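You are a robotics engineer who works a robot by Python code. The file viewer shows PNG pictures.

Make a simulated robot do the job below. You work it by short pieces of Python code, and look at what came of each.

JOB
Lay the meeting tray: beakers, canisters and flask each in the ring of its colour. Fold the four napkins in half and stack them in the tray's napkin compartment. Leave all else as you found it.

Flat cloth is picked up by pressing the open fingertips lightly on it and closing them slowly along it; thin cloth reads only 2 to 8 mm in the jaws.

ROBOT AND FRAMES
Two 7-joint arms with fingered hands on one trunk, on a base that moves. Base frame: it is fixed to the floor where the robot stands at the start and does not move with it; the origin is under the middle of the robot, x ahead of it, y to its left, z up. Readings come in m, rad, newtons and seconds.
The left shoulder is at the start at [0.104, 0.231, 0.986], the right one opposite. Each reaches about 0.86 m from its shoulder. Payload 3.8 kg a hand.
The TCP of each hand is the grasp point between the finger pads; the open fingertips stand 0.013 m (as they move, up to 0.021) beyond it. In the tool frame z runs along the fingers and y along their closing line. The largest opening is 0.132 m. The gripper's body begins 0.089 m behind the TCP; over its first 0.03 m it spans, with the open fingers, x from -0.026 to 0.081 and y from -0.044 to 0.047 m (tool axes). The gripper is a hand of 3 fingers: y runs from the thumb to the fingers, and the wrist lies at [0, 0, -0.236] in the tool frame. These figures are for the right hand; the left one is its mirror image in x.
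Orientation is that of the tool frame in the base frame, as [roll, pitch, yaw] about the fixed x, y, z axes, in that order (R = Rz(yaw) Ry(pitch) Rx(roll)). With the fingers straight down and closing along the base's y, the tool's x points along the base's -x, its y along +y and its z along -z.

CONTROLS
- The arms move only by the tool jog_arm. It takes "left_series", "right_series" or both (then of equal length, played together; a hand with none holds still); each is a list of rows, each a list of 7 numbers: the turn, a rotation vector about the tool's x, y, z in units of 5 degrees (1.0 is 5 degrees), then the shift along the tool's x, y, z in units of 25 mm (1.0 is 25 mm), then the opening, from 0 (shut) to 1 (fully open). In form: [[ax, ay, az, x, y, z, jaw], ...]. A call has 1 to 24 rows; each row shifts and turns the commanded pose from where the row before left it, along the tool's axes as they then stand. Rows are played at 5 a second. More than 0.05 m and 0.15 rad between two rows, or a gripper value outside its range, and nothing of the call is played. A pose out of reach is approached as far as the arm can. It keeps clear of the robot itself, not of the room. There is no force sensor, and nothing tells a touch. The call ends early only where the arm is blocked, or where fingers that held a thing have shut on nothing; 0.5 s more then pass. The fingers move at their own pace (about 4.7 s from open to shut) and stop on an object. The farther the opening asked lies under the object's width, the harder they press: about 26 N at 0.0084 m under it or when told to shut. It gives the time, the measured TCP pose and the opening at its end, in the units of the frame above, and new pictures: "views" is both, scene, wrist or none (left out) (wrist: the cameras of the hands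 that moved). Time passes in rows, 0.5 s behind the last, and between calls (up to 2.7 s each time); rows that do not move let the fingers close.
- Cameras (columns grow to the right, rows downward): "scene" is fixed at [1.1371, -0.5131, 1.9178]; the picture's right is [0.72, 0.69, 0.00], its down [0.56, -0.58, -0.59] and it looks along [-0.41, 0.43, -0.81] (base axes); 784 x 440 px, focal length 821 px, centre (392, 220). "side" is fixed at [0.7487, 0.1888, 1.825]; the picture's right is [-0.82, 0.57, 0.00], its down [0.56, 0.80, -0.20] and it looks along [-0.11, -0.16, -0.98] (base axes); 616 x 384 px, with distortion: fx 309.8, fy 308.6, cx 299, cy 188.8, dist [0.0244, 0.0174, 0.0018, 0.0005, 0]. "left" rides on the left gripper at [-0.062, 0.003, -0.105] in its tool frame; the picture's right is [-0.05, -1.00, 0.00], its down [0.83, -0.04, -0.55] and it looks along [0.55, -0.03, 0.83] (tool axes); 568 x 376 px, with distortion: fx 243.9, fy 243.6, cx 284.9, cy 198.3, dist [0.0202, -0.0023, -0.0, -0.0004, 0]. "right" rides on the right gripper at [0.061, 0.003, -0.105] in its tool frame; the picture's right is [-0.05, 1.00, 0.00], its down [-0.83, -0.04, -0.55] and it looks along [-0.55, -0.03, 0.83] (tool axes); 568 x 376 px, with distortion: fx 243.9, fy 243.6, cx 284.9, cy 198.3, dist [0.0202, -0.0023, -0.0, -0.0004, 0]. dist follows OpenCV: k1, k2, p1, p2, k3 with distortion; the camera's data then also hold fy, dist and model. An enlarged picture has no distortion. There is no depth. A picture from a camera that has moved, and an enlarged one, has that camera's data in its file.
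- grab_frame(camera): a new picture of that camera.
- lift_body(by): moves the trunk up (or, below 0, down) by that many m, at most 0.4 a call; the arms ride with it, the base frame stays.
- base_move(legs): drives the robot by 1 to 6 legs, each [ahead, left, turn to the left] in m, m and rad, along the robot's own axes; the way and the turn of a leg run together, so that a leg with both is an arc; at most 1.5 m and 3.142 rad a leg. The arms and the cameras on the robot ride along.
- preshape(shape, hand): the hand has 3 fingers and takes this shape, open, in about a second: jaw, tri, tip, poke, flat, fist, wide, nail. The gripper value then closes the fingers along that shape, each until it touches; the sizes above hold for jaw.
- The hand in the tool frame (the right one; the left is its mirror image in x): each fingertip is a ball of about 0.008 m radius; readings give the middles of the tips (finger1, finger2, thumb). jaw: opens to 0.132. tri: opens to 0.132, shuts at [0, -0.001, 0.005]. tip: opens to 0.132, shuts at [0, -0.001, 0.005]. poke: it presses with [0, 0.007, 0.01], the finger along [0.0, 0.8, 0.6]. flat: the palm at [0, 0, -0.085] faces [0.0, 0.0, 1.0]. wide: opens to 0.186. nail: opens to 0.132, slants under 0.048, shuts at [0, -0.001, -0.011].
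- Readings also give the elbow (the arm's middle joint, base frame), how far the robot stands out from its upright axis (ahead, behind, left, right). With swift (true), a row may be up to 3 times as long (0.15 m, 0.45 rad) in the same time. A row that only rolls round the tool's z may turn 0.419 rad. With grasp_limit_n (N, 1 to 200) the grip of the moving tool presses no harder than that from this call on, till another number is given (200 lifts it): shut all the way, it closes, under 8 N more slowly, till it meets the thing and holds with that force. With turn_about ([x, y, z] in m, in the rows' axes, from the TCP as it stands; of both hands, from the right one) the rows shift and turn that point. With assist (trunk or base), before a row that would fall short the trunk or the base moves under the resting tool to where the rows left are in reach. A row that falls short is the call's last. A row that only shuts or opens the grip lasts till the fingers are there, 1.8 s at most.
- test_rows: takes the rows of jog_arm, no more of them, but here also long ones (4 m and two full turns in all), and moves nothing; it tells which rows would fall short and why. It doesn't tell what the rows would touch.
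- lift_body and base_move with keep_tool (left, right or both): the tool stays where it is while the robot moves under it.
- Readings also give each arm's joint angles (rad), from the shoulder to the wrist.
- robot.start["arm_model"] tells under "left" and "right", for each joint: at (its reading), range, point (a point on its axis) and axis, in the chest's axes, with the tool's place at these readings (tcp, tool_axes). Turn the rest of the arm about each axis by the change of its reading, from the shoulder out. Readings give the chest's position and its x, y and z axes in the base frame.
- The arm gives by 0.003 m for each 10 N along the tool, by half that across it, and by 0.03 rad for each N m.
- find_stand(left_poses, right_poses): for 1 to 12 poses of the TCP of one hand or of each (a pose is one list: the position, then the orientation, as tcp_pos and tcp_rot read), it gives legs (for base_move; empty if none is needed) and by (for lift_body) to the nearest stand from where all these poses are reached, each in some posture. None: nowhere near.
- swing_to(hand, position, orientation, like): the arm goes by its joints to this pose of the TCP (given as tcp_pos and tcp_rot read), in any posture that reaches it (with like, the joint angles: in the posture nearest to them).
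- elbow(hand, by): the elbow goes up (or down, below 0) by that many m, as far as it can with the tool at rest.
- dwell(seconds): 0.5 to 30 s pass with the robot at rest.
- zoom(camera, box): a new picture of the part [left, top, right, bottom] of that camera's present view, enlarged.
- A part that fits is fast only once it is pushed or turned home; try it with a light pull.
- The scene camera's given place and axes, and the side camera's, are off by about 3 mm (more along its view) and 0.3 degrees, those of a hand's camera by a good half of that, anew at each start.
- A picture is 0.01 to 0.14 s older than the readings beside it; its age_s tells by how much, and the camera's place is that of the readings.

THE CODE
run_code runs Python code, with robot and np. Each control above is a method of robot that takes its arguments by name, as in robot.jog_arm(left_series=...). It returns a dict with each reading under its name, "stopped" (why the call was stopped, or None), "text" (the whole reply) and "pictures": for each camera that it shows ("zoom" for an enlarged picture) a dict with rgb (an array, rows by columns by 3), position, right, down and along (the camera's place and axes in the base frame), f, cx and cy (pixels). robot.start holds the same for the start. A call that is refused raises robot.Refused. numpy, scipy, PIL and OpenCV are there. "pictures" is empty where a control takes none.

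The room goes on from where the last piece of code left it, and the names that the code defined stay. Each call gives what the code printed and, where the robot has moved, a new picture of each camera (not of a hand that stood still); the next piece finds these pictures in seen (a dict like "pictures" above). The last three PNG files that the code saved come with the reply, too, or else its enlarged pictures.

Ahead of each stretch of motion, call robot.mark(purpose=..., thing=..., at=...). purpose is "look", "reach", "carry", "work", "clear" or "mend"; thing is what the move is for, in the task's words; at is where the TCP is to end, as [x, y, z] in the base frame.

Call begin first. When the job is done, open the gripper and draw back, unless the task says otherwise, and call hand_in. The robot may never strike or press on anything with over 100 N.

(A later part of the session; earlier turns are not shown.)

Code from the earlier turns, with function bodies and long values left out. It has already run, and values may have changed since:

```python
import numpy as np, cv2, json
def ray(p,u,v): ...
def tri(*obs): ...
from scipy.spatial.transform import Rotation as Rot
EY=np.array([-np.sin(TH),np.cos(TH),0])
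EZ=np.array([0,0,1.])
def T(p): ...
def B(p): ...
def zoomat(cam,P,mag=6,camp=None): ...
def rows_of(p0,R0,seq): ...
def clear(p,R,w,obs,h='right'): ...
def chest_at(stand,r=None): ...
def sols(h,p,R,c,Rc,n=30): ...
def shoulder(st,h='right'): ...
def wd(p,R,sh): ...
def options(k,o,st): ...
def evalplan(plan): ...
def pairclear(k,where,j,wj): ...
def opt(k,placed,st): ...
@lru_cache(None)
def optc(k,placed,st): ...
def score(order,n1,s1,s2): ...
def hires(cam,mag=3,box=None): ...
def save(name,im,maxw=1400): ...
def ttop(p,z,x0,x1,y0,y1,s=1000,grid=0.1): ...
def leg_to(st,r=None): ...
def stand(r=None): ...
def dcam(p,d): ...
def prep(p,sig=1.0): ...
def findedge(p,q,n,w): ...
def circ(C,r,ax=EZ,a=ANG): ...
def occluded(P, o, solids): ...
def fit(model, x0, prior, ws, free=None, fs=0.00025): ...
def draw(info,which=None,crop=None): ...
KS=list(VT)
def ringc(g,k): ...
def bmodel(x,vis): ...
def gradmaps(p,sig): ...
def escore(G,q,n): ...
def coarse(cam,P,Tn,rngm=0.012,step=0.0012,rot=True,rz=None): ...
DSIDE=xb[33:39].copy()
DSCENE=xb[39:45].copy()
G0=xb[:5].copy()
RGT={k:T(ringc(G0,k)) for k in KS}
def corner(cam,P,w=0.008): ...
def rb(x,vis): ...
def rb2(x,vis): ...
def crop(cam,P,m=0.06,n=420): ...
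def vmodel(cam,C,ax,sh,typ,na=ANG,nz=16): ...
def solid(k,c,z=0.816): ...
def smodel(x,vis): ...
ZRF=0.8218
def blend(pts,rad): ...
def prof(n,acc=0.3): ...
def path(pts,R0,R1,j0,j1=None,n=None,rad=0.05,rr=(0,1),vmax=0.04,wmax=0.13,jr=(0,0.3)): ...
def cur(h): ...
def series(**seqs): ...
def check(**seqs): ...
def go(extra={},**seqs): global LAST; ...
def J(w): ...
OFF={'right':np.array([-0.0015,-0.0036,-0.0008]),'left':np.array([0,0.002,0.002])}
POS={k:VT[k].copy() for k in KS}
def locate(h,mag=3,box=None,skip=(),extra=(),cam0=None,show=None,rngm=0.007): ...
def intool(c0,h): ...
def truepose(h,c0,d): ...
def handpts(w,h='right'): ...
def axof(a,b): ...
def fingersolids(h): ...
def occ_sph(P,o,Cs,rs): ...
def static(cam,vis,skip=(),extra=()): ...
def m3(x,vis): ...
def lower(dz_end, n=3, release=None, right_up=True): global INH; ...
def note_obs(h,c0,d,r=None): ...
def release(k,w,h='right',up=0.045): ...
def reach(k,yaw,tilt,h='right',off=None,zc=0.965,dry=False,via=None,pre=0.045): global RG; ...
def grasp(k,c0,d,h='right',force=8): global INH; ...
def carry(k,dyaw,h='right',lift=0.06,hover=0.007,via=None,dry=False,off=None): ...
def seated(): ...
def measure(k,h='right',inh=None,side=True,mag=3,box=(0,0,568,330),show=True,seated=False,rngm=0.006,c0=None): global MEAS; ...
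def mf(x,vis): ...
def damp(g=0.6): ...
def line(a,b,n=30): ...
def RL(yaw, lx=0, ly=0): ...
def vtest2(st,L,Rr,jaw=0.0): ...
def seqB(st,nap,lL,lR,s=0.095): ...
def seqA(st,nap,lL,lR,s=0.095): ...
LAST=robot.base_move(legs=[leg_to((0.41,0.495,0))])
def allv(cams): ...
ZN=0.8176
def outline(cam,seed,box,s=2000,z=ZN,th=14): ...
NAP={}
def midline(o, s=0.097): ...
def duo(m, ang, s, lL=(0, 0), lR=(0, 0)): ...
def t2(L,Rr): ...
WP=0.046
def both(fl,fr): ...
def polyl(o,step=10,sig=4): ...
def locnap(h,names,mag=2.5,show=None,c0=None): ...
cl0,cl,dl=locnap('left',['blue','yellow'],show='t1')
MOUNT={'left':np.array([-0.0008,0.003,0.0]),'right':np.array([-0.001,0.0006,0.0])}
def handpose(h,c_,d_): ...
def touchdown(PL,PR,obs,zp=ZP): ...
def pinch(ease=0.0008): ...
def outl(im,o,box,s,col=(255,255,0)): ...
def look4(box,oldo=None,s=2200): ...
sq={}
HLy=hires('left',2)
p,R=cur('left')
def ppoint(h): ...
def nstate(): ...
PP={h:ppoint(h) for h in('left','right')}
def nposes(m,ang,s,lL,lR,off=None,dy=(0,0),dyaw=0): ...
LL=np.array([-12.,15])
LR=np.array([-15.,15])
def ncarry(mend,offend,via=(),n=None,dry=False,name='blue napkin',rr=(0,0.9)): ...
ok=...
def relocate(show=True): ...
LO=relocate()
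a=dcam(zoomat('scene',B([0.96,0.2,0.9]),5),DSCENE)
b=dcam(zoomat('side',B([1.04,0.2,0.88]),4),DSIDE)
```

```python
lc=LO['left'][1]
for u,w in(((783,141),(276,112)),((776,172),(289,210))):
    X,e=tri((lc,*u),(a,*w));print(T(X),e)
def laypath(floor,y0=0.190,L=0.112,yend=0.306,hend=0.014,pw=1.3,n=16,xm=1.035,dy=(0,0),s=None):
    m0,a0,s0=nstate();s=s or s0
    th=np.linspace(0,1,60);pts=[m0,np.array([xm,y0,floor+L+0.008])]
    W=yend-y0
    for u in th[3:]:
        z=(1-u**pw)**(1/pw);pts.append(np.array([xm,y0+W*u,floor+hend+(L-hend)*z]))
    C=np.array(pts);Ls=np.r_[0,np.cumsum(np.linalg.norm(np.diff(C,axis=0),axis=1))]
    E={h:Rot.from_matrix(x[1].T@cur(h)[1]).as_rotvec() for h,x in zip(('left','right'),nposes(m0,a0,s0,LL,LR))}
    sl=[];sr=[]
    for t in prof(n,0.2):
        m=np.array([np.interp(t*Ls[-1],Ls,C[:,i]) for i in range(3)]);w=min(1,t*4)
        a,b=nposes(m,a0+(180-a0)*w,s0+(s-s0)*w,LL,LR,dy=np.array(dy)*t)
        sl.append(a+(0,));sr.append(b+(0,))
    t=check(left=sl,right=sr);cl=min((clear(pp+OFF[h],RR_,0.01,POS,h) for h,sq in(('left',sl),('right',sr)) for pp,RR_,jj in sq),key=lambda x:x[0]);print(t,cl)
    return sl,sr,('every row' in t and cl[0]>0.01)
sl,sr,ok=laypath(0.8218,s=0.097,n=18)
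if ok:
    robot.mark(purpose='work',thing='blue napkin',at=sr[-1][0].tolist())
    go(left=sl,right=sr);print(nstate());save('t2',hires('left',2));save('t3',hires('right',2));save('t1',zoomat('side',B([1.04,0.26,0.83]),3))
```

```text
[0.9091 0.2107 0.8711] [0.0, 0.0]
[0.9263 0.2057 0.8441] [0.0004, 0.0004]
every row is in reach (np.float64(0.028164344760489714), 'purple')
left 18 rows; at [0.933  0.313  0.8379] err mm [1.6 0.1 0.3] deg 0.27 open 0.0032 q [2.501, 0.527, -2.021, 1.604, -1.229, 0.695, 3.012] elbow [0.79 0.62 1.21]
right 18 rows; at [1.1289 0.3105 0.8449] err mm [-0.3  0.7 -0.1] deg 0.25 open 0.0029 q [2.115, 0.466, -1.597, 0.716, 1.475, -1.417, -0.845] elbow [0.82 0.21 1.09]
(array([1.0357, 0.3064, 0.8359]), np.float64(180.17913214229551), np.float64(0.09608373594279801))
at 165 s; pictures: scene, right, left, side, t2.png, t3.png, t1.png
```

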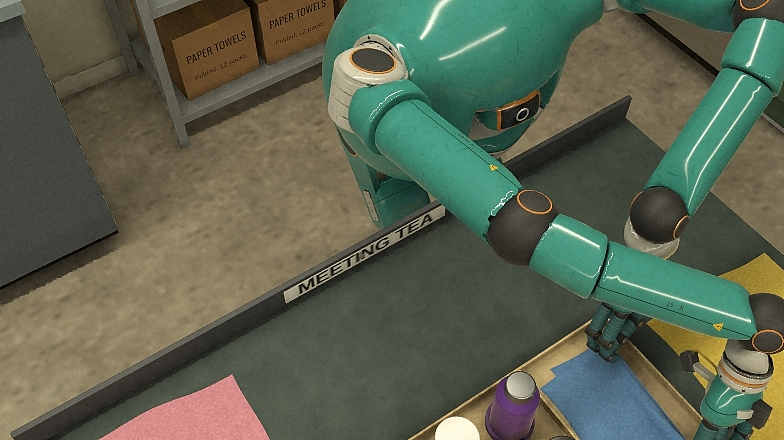

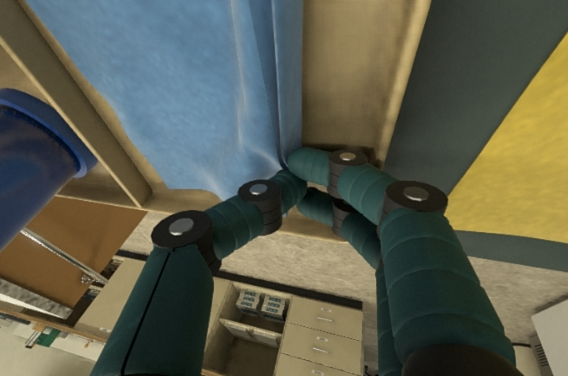

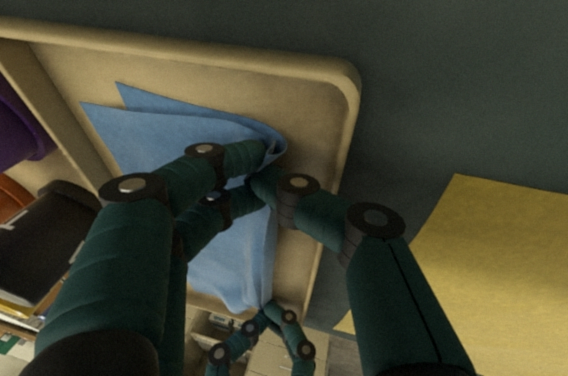

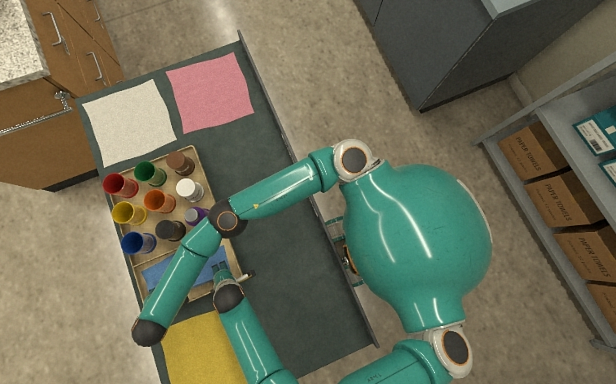

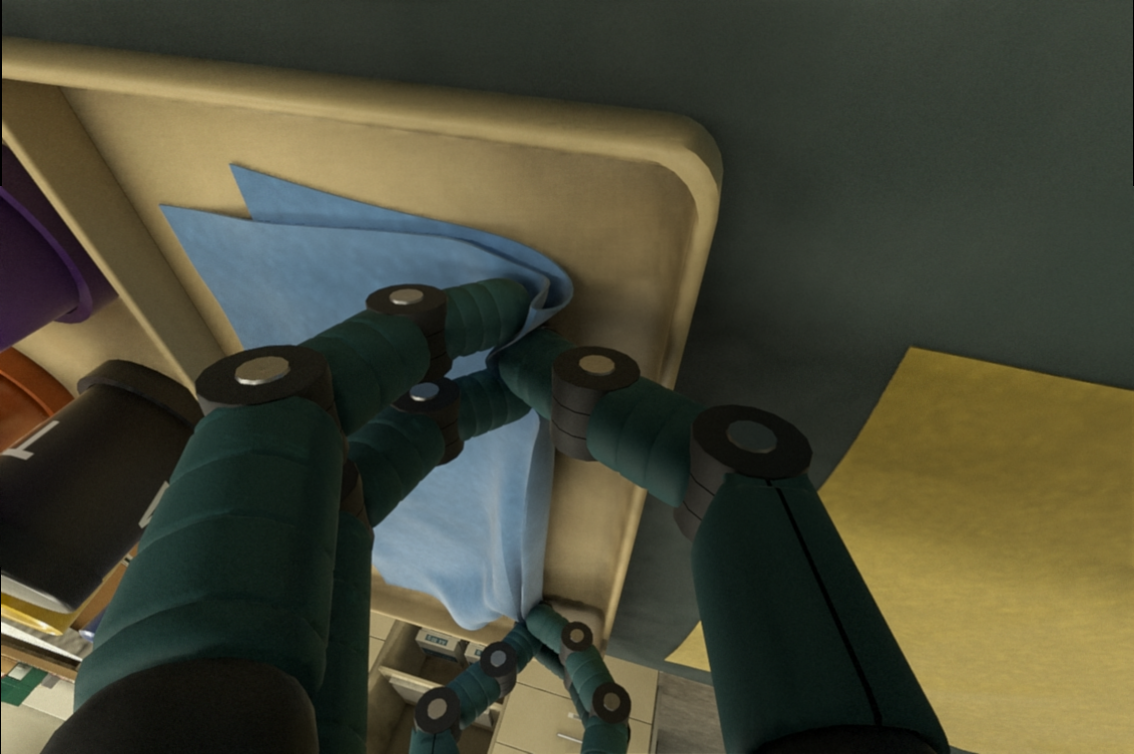

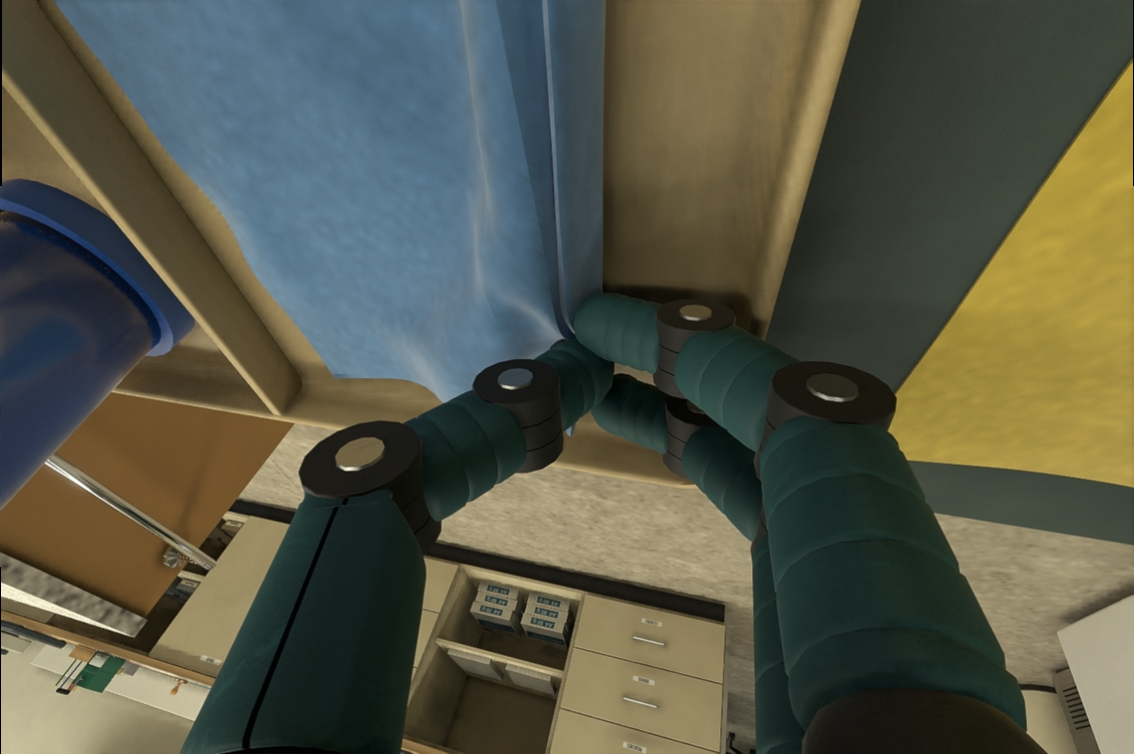

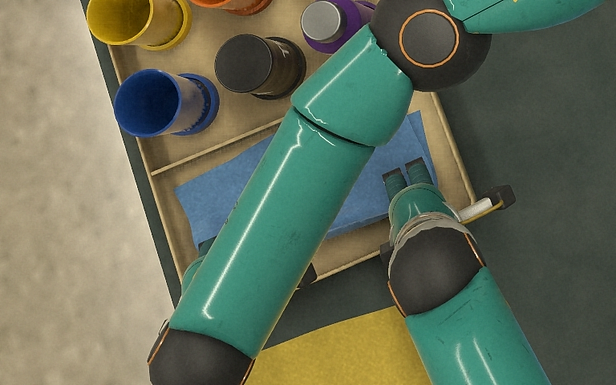

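```python
def letgo(drag=(0,0),name='blue napkin',up=0.07,w1=0.014):
    sq={}
    for h,d in zip(('left','right'),drag):
        p,R=cur(h);q=p+EY*d+EZ*0.001
        sq[h]=([(p+(q-p)*0.6,R,0),(q,R,0)] if any(drag) else [])+[(q,R,J(w1)),(q+EZ*0.006+EY*0.001,R,J(0.02)),(q+EZ*0.014+EY*0.004,R,J(0.028)),(q+EZ*0.026+EY*0.010,R,J(0.036)),(q+EZ*0.045+EY*0.018,R,J(WP)),(q+EZ*up+EY*0.025,R,J(WP))]
    t=check(**sq);print(t)
    if 'every row' in t:
        robot.mark(purpose='clear',thing=name,at=sq['right'][-1][0].tolist());go(**sq)
letgo((0.001,0.008))
save('t2',hires('left',2));save('t3',hires('right',2));save('t1',zoomat('side',B([1.04,0.26,0.83]),3))
```

```text
every row is in reach
left 8 rows; at [0.9309 0.3385 0.9089] err mm [-2.2 -0.5  0. ] deg 0.44 open 0.0461 q [2.592, 0.663, -1.955, 1.663, -1.136, 0.822, 2.922] elbow [0.78 0.65 1.25]
right 8 rows; at [1.1295 0.3434 0.916 ] err mm [ 0.6 -0.1  0.1] deg 0.22 open 0.0451 q [2.222, 0.344, -1.538, 0.501, 1.484, -1.534, -0.951] elbow [0.81 0.25 1.12]
at 167 s; pictures: scene, right, left, side, t2.png, t3.png, t1.png
```

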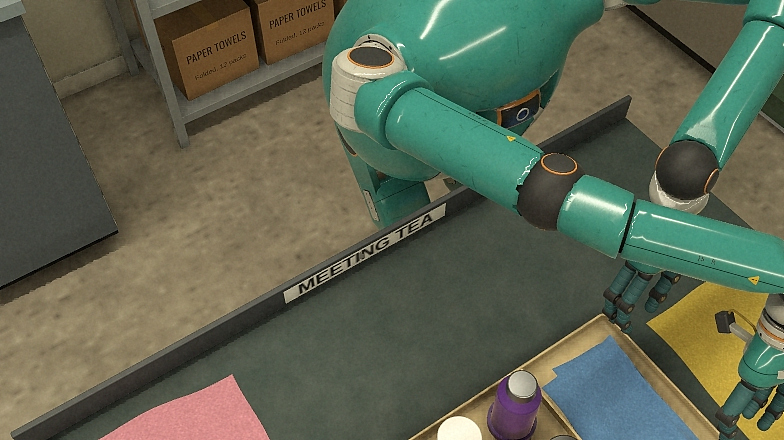

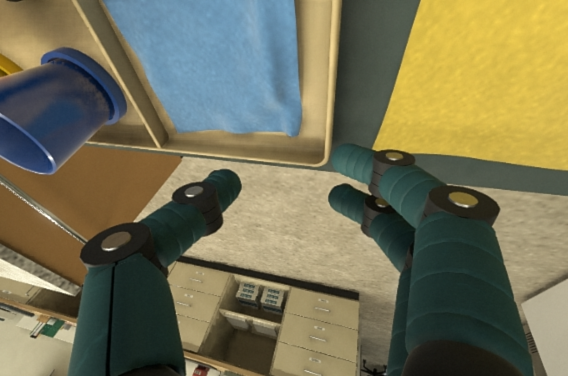

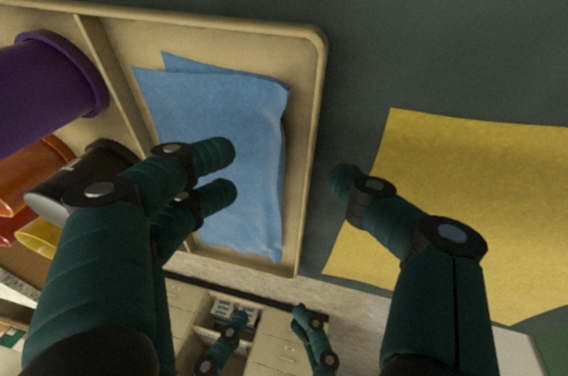

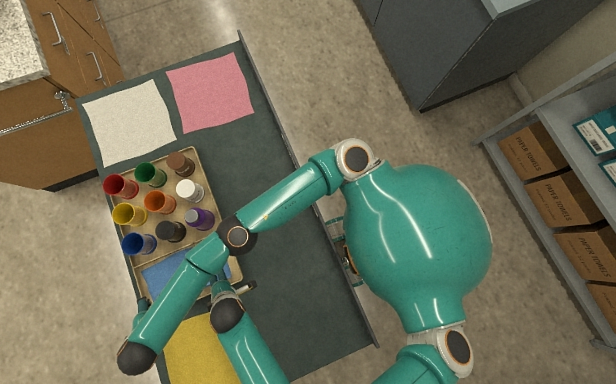

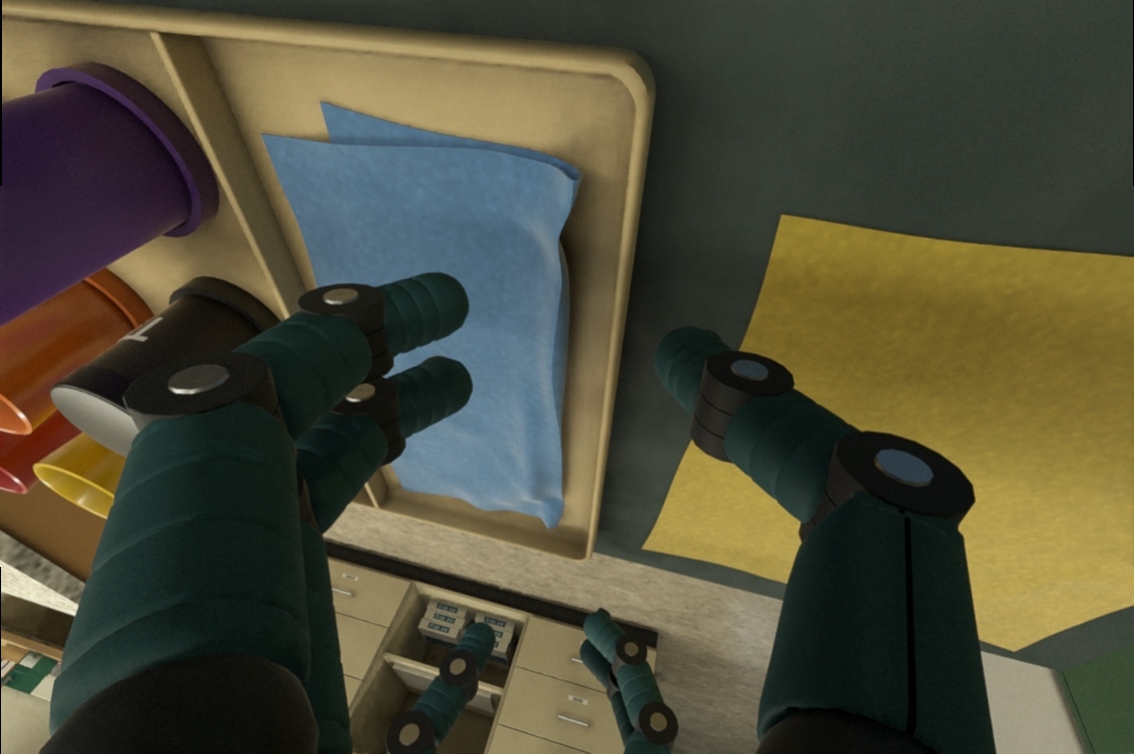

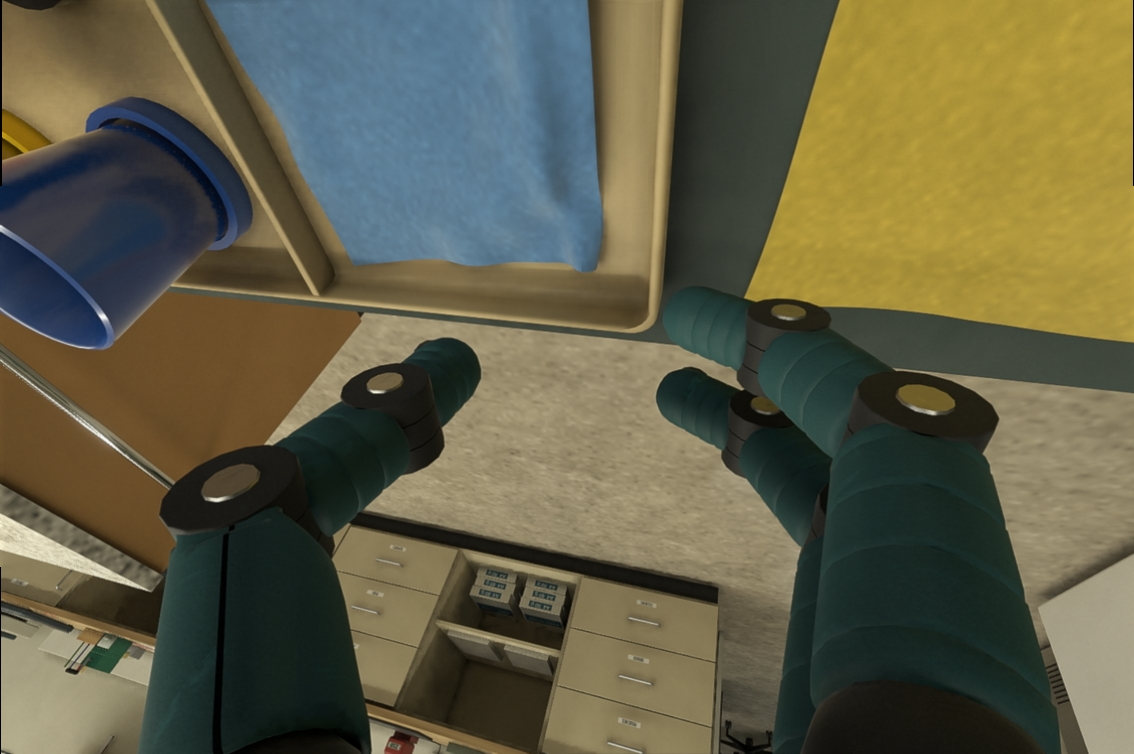

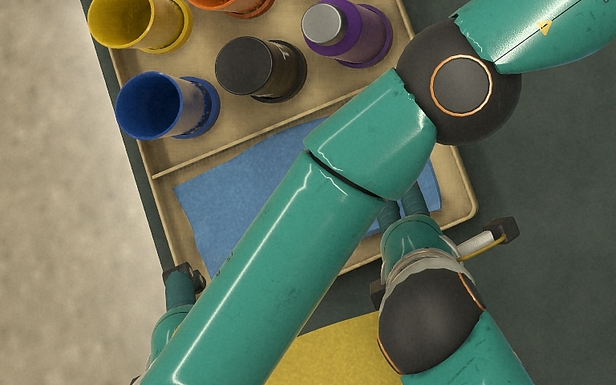

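```python
LO=relocate(False)
cl_=dcam(prep(hires('left',2.5)),LO['left'][2]);cr_=dcam(prep(hires('right',2.5)),LO['right'][2])
a=dcam(hires('scene',5,(520,300,740,440)),DSCENE)
box=(0.87,1.20,0.16,0.36)
save('t1',np.hstack([ttop(c,0.8235,*box,2300,0.02) for c in(a,cl_,cr_)]))
box=(0.90,1.22,0.36,0.68);save('t2',np.hstack([outl(ttop(c,ZN,*box,1500,0.0),NAP['yellow'],box,1500) for c in(cl_,cr_,dcam(HLy,dl))]),1500)
```

```text
cam left shift(table) mm [5.84 4.38 1.11] rot mrad [ 7.9 -4.9  2.2] n 226 med 0.1 in 0.91
cam right shift(table) mm [  0.28 -11.49  -0.24] rot mrad [-5.6 -0.6  3. ] n 122 med 0.106 in 0.98
OFF {'right': array([  1.4, -11.1,   0.1]), 'left': array([5.4, 2.3, 1.9])} (array([1.0354, 0.333 , 0.9063]), np.float64(182.17071673723882), np.float64(0.09783795903818554))
at 167 s; pictures: t1.png, t2.png
```

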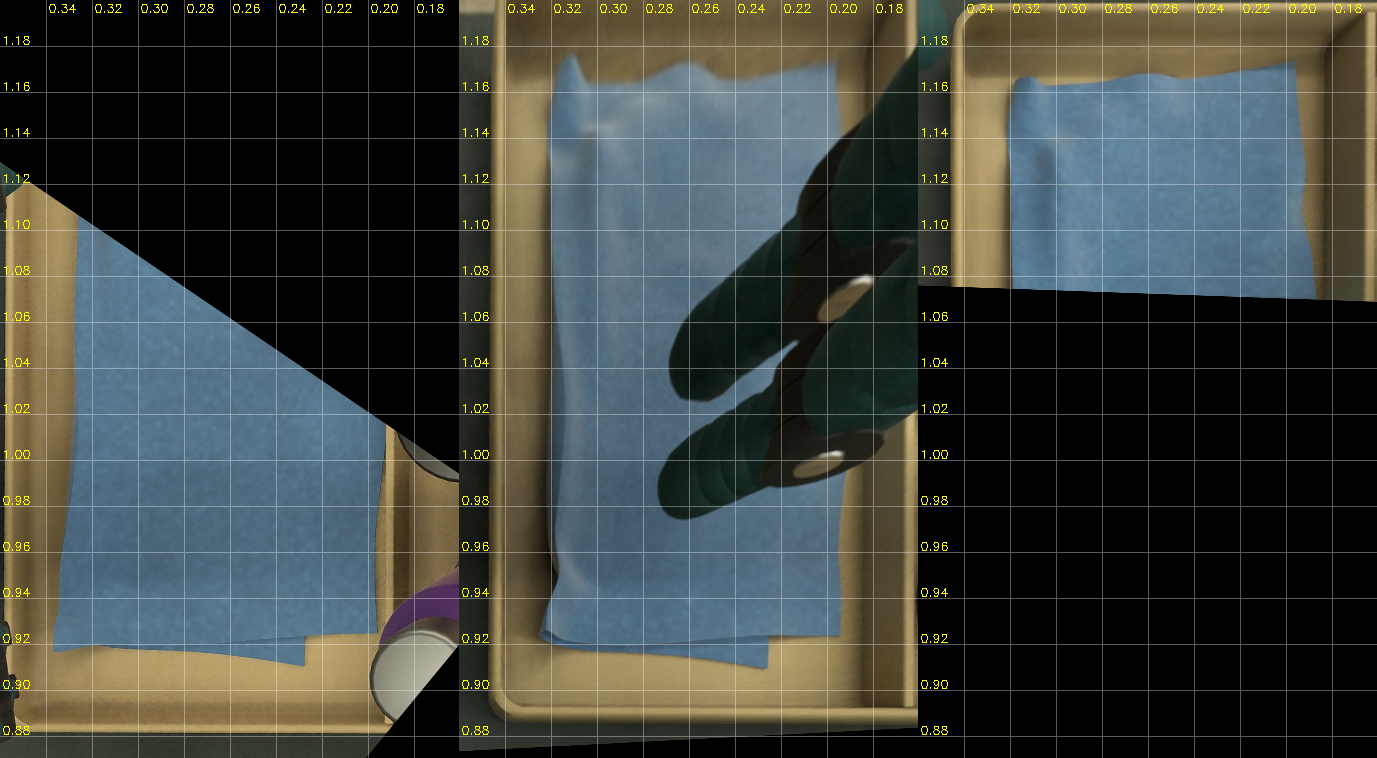

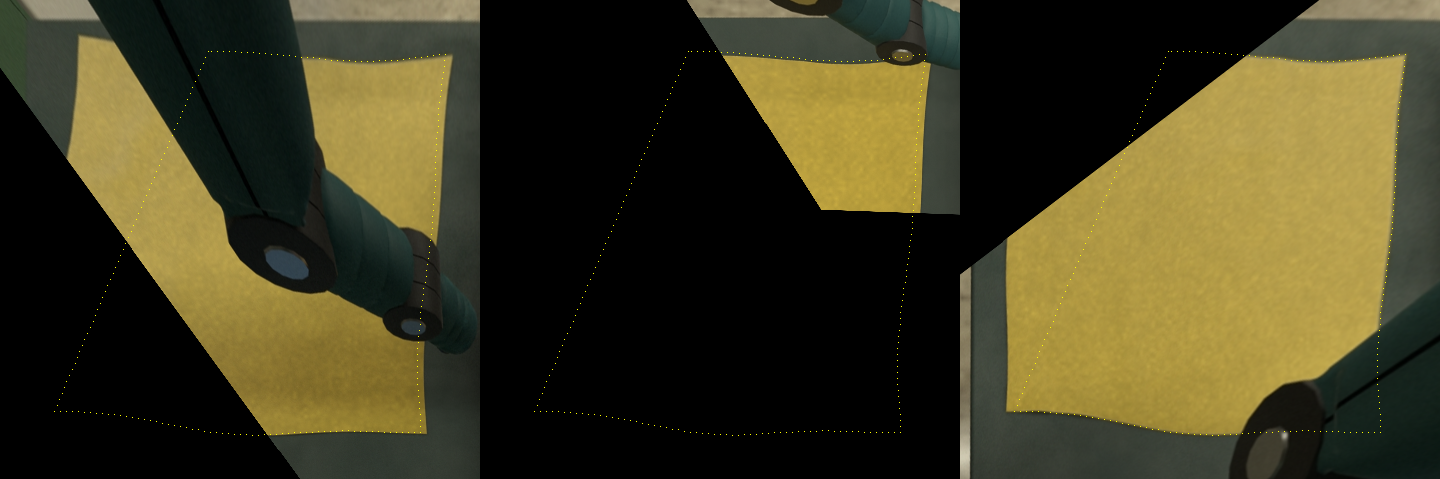

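```python
def traypose(show=True):
    global G0,RGT
    cs=prep(dcam(hires('side',6,(95,140,230,265)),DSIDE));cc=prep(dcam(hires('scene',4,(420,350,620,440)),DSCENE));Gs=G0.copy()
    def setg(x):
        global G0
        G0=Gs.copy();G0[0]+=x[0];G0[1]+=x[1];G0[3]+=x[2]
        for k in KS: POS[k]=T(ringc(G0,k));POS[k][2]=ZRF
    P,Tn,v=static(cs,True);d=coarse(cs,P[v],Tn[v],0.008,0.0008,rot=False,rz=[0.0]);x0=np.r_[-T(d[:3])[:2],0]
    def m(x,vis):
        setg(x);return [(c,)+static(c,vis) for c in(cs,cc)]
    x,info=fit(m,x0,lambda x:(x-x0)/[.01,.01,.05],[0.002,0.0012,0.0008]);setg(x);RGT={k:T(ringc(G0,k)) for k in KS}
    print('tray moved mm',(x[:2]*1000).round(2),'deg',round(np.degrees(x[2]),2),'now',G0,[(int(ok.sum()),round(float(np.median(abs(e)))*1000,2)) for c,P,ok,e in info if ok.any()])
    if show: save('t1',draw(info[:1]))
traypose()
LO=relocate(False)
cl_=dcam(prep(hires('left',3)),LO['left'][2]);cr_=dcam(prep(hires('right',2.5)),LO['right'][2])
box=(0.87,1.20,0.16,0.36)
save('t2',np.hstack([ttop(c,0.8235,*box,2300,0.02) for c in(a,cl_,cr_)]))
save('t3',robot.zoom(camera='left',box=[120,40,320,172])['pictures']['zoom'])
```

```text
tray moved mm [0.1  3.63] deg 0.01 now [ 1.0354  0.032   0.8326 -0.0036  0.0963] [(996, 0.11), (89, 0.12)]
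cam left shift(table) mm [5.85 7.95 1.04] rot mrad [ 7.8 -5.1  2.4] n 224 med 0.105 in 0.92
cam right shift(table) mm [ 0.45 -7.87 -0.17] rot mrad [-5.4  0.1  3. ] n 120 med 0.091 in 0.98
OFF {'right': array([ 1.5, -7.4,  0.1]), 'left': array([5.5, 5.9, 1.9])} (array([1.0354, 0.3366, 0.9063]), np.float64(182.18504905213757), np.float64(0.09788090712737123))
at 167 s; pictures: t1.png, t2.png, t3.png
```

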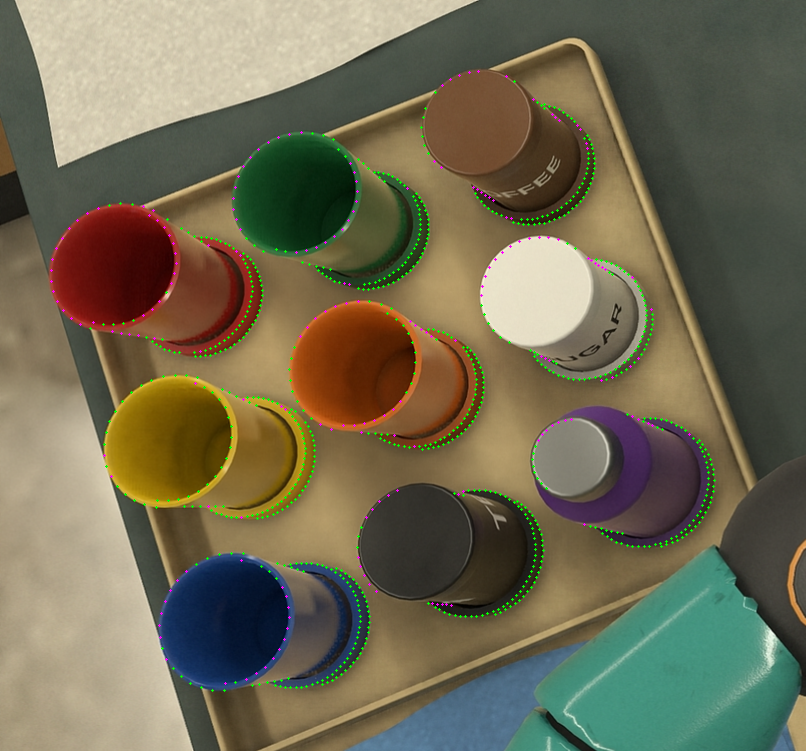

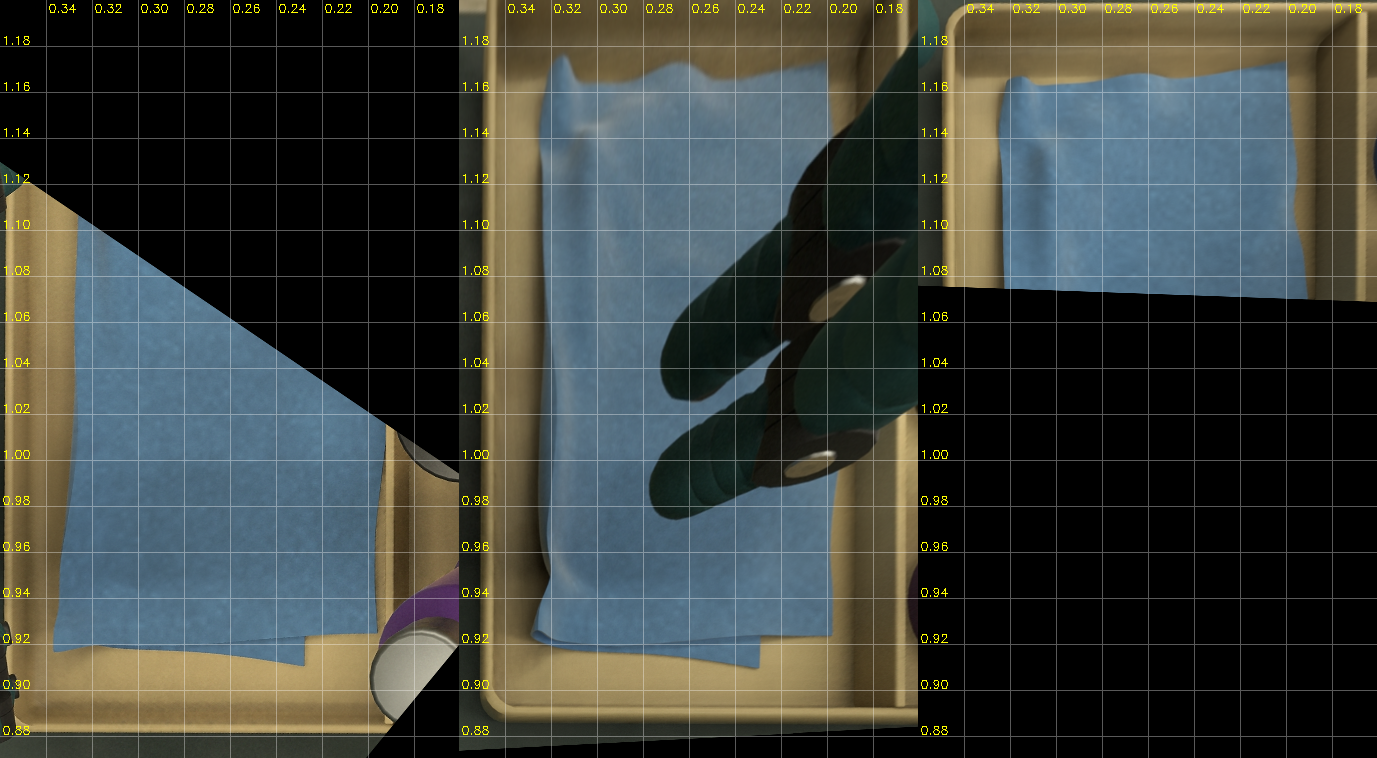

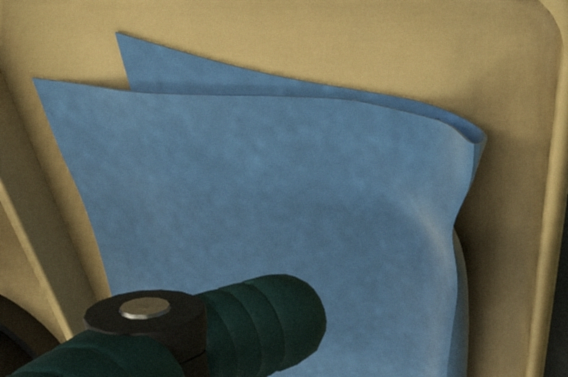

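```python
PLy=np.array([1.0665,0.613]);PRy=np.array([1.056,0.418]);ANGN=np.degrees(np.arctan2(*(PLy-PRy)[::-1]));print(ANGN)
p,R=cur('right');pl,Rl=cur('left')
offr=B([0.0035,-0.005,-0.001]);offl=B([0.003,0.008,0.0])
gl=B([*PLy,0.846])-offl;gr=B([0.945,0.268,0.852])-offr
sl,sr=both(lambda n:path([pl,B([0.98,0.53,0.92]),gl+EZ*0.035,gl],Rl,RL(ANGN),J(WP),n=n,rad=0.06,rr=(0,0.9)),
           lambda n:path([p,B([0.99,0.285,0.91]),gr+EZ*0.025,gr],R,RL(0),J(WP),n=n,rad=0.04,rr=(0,0.9)))
t=check(left=sl,right=sr);print(len(sl),t,min((clear(pp,RR_,jj*0.132,POS) for pp,RR_,jj in sr),key=lambda x:x[0]))
if 'every row' in t:
    robot.mark(purpose='mend',thing='blue napkin',at=B([0.945,0.268,0.838]).tolist())
    go(left=sl,right=sr);OFF['right']=offr;OFF['left']=offl
    c0,c,d=locate('right',2.5,(0,0,568,376),show='t1');pt,Rt=handpose('right',c0,d);print(T(pt));RO=(c0,d)
```

```text
86.91781917547188
23 every row is in reach (np.float64(0.058933867712326726), 'purple')
left 23 rows; at [1.0639 0.6048 0.8453] err mm [ 0.4 -0.2 -0.7] deg 0.35 open 0.0459 q [2.183, 0.867, -1.803, 1.056, -1.162, 1.353, 0.531] elbow [0.8  0.74 1.14]
right 23 rows; at [0.9424 0.2726 0.8527] err mm [ 0.9 -0.4 -0.3] deg 0.22 open 0.0451 q [2.061, 1.056, -1.473, 1.7, 1.73, -1.445, -0.496] elbow [0.78 0.03 1.12]
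cam right shift(table) mm [ 2.54 -4.96 -1.61] rot mrad [-8.5 -0.4 -0.5] n 147 med 0.082 in 0.93
[0.946  0.2673 0.8511]
at 172 s; pictures: scene, right, left, side, t1.png
```

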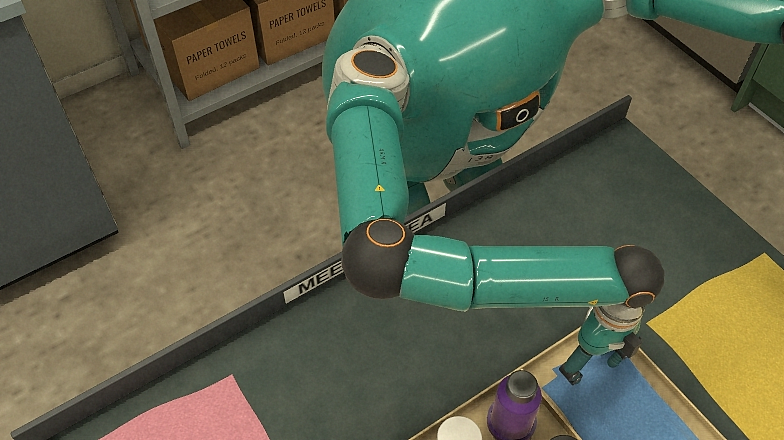

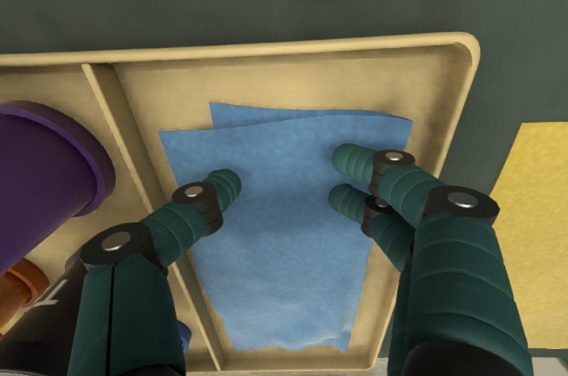

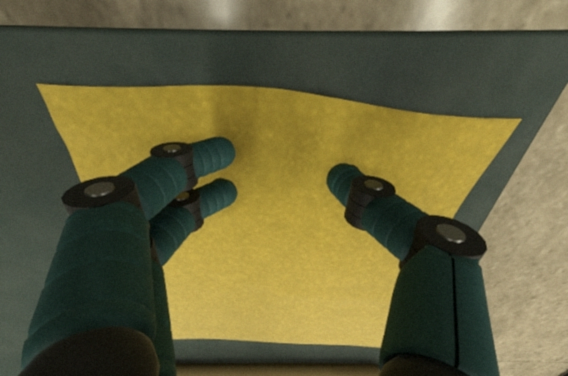

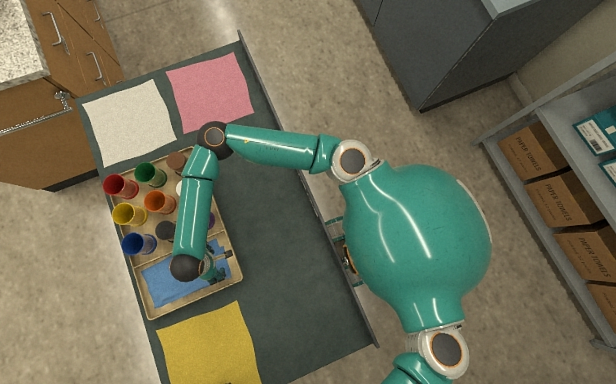

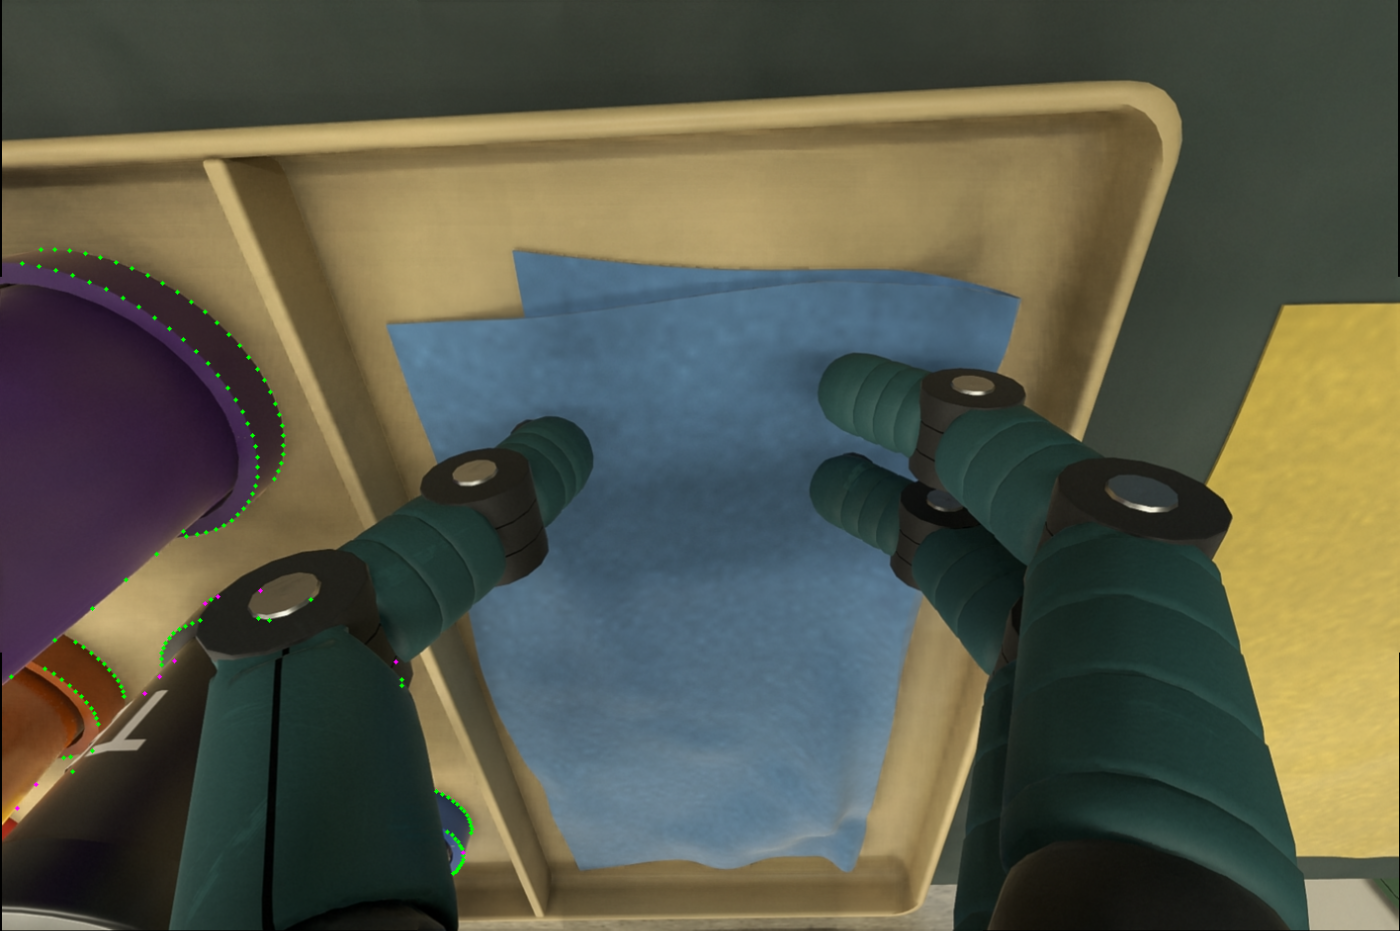

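```python
p,R=cur('right');OFF['right']=pt-p;R1=RL(0)@Rt.T@R
dp=B([0.946,0.266,0.8370])-pt
go(right=[(p+dp*0.6,R1,J(WP)),(p+dp+EZ*0.002,R1,J(WP)),(p+dp,R1,J(WP))]);print(LAST['right_fingertips'])
save('t1',robot.zoom(camera='right',box=[140,70,440,268])['pictures']['zoom']);save('t2',zoomat('scene',B([0.945,0.266,0.83]),6))
```

```text
right 3 rows; at [0.9419 0.2715 0.8389] err mm [-0.5  0.2  0.3] deg 0.16 open 0.0451 q [2.033, 1.058, -1.478, 1.71, 1.707, -1.415, -0.49] elbow [0.78 0.02 1.12]
[[0.012, 0.0304, 0.005], [-0.0121, 0.0311, 0.0055], [0.0007, -0.032, 0.0041]]
at 173 s; pictures: scene, right, side, t1.png, t2.png
```

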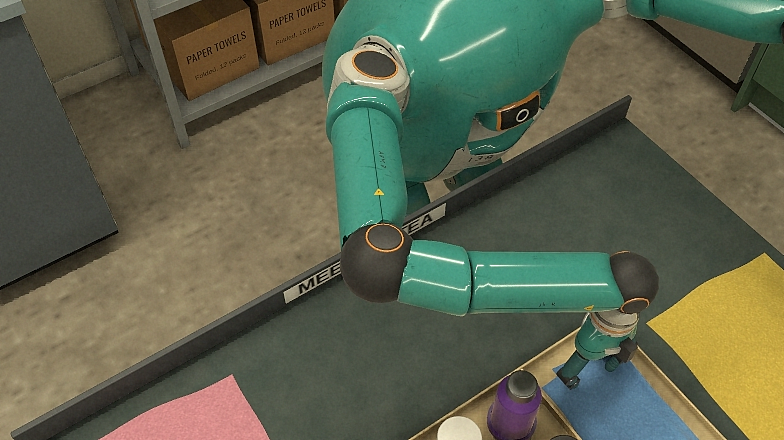

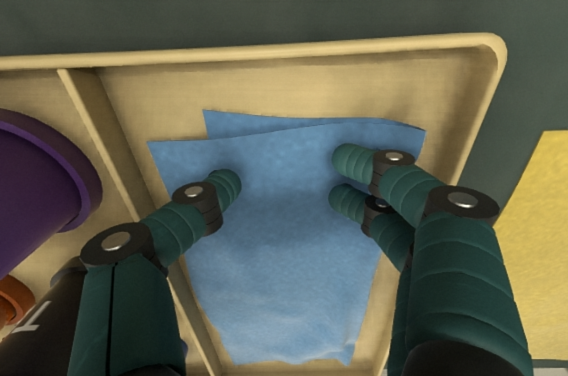

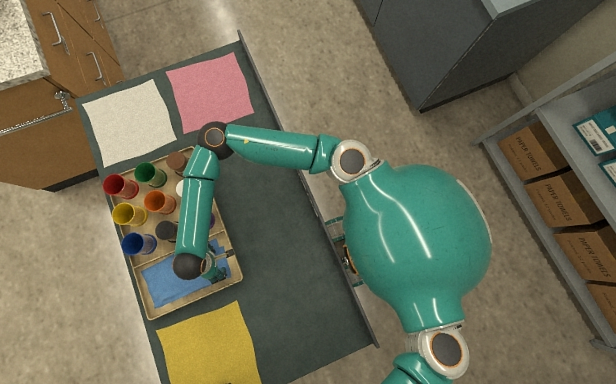

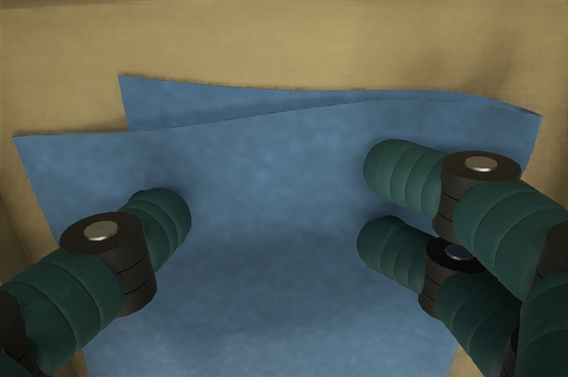

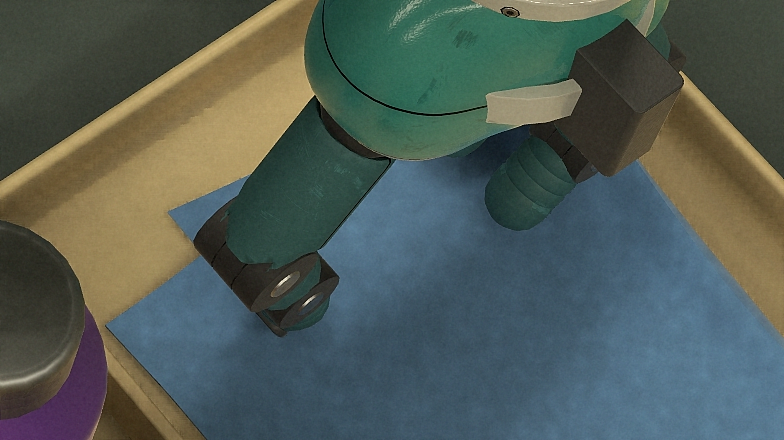

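```python
p,R=cur('right');q=p-EZ*0.0014;dv=B([-0.003,0.013,0])
go(right=[(q,R,J(WP))]+[(q+dv*s,R,J(WP)) for s in(0.2,0.5,0.8,1)]);print(LAST['right_fingertips'])
def viewnear(h='right',d=None,box=(0.87,1.20,0.16,0.36)):
    c=dcam(hires(h,3,(100,40,500,376)),d);a=dcam(hires('scene',5,(520,300,740,440)),DSCENE);b=dcam(hires('side',6,(130,225,250,325)),DSIDE)
    save('t1',np.hstack([ttop(x,0.8235,*box,2300,0.02) for x in(a,b,c)]));return c
c=viewnear('right',RO[1]);save('t2',c)
```

```text
right 5 rows; at [0.9392 0.2843 0.838 ] err mm [ 0.3 -0.2  0.5] deg 0.0 open 0.0455 q [2.037, 1.028, -1.473, 1.71, 1.702, -1.417, -0.461] elbow [0.78 0.03 1.11]
[[0.012, 0.0304, 0.005], [-0.0121, 0.0311, 0.0055], [0.0007, -0.032, 0.0041]]
at 175 s; pictures: scene, right, side, t1.png, t2.png
```

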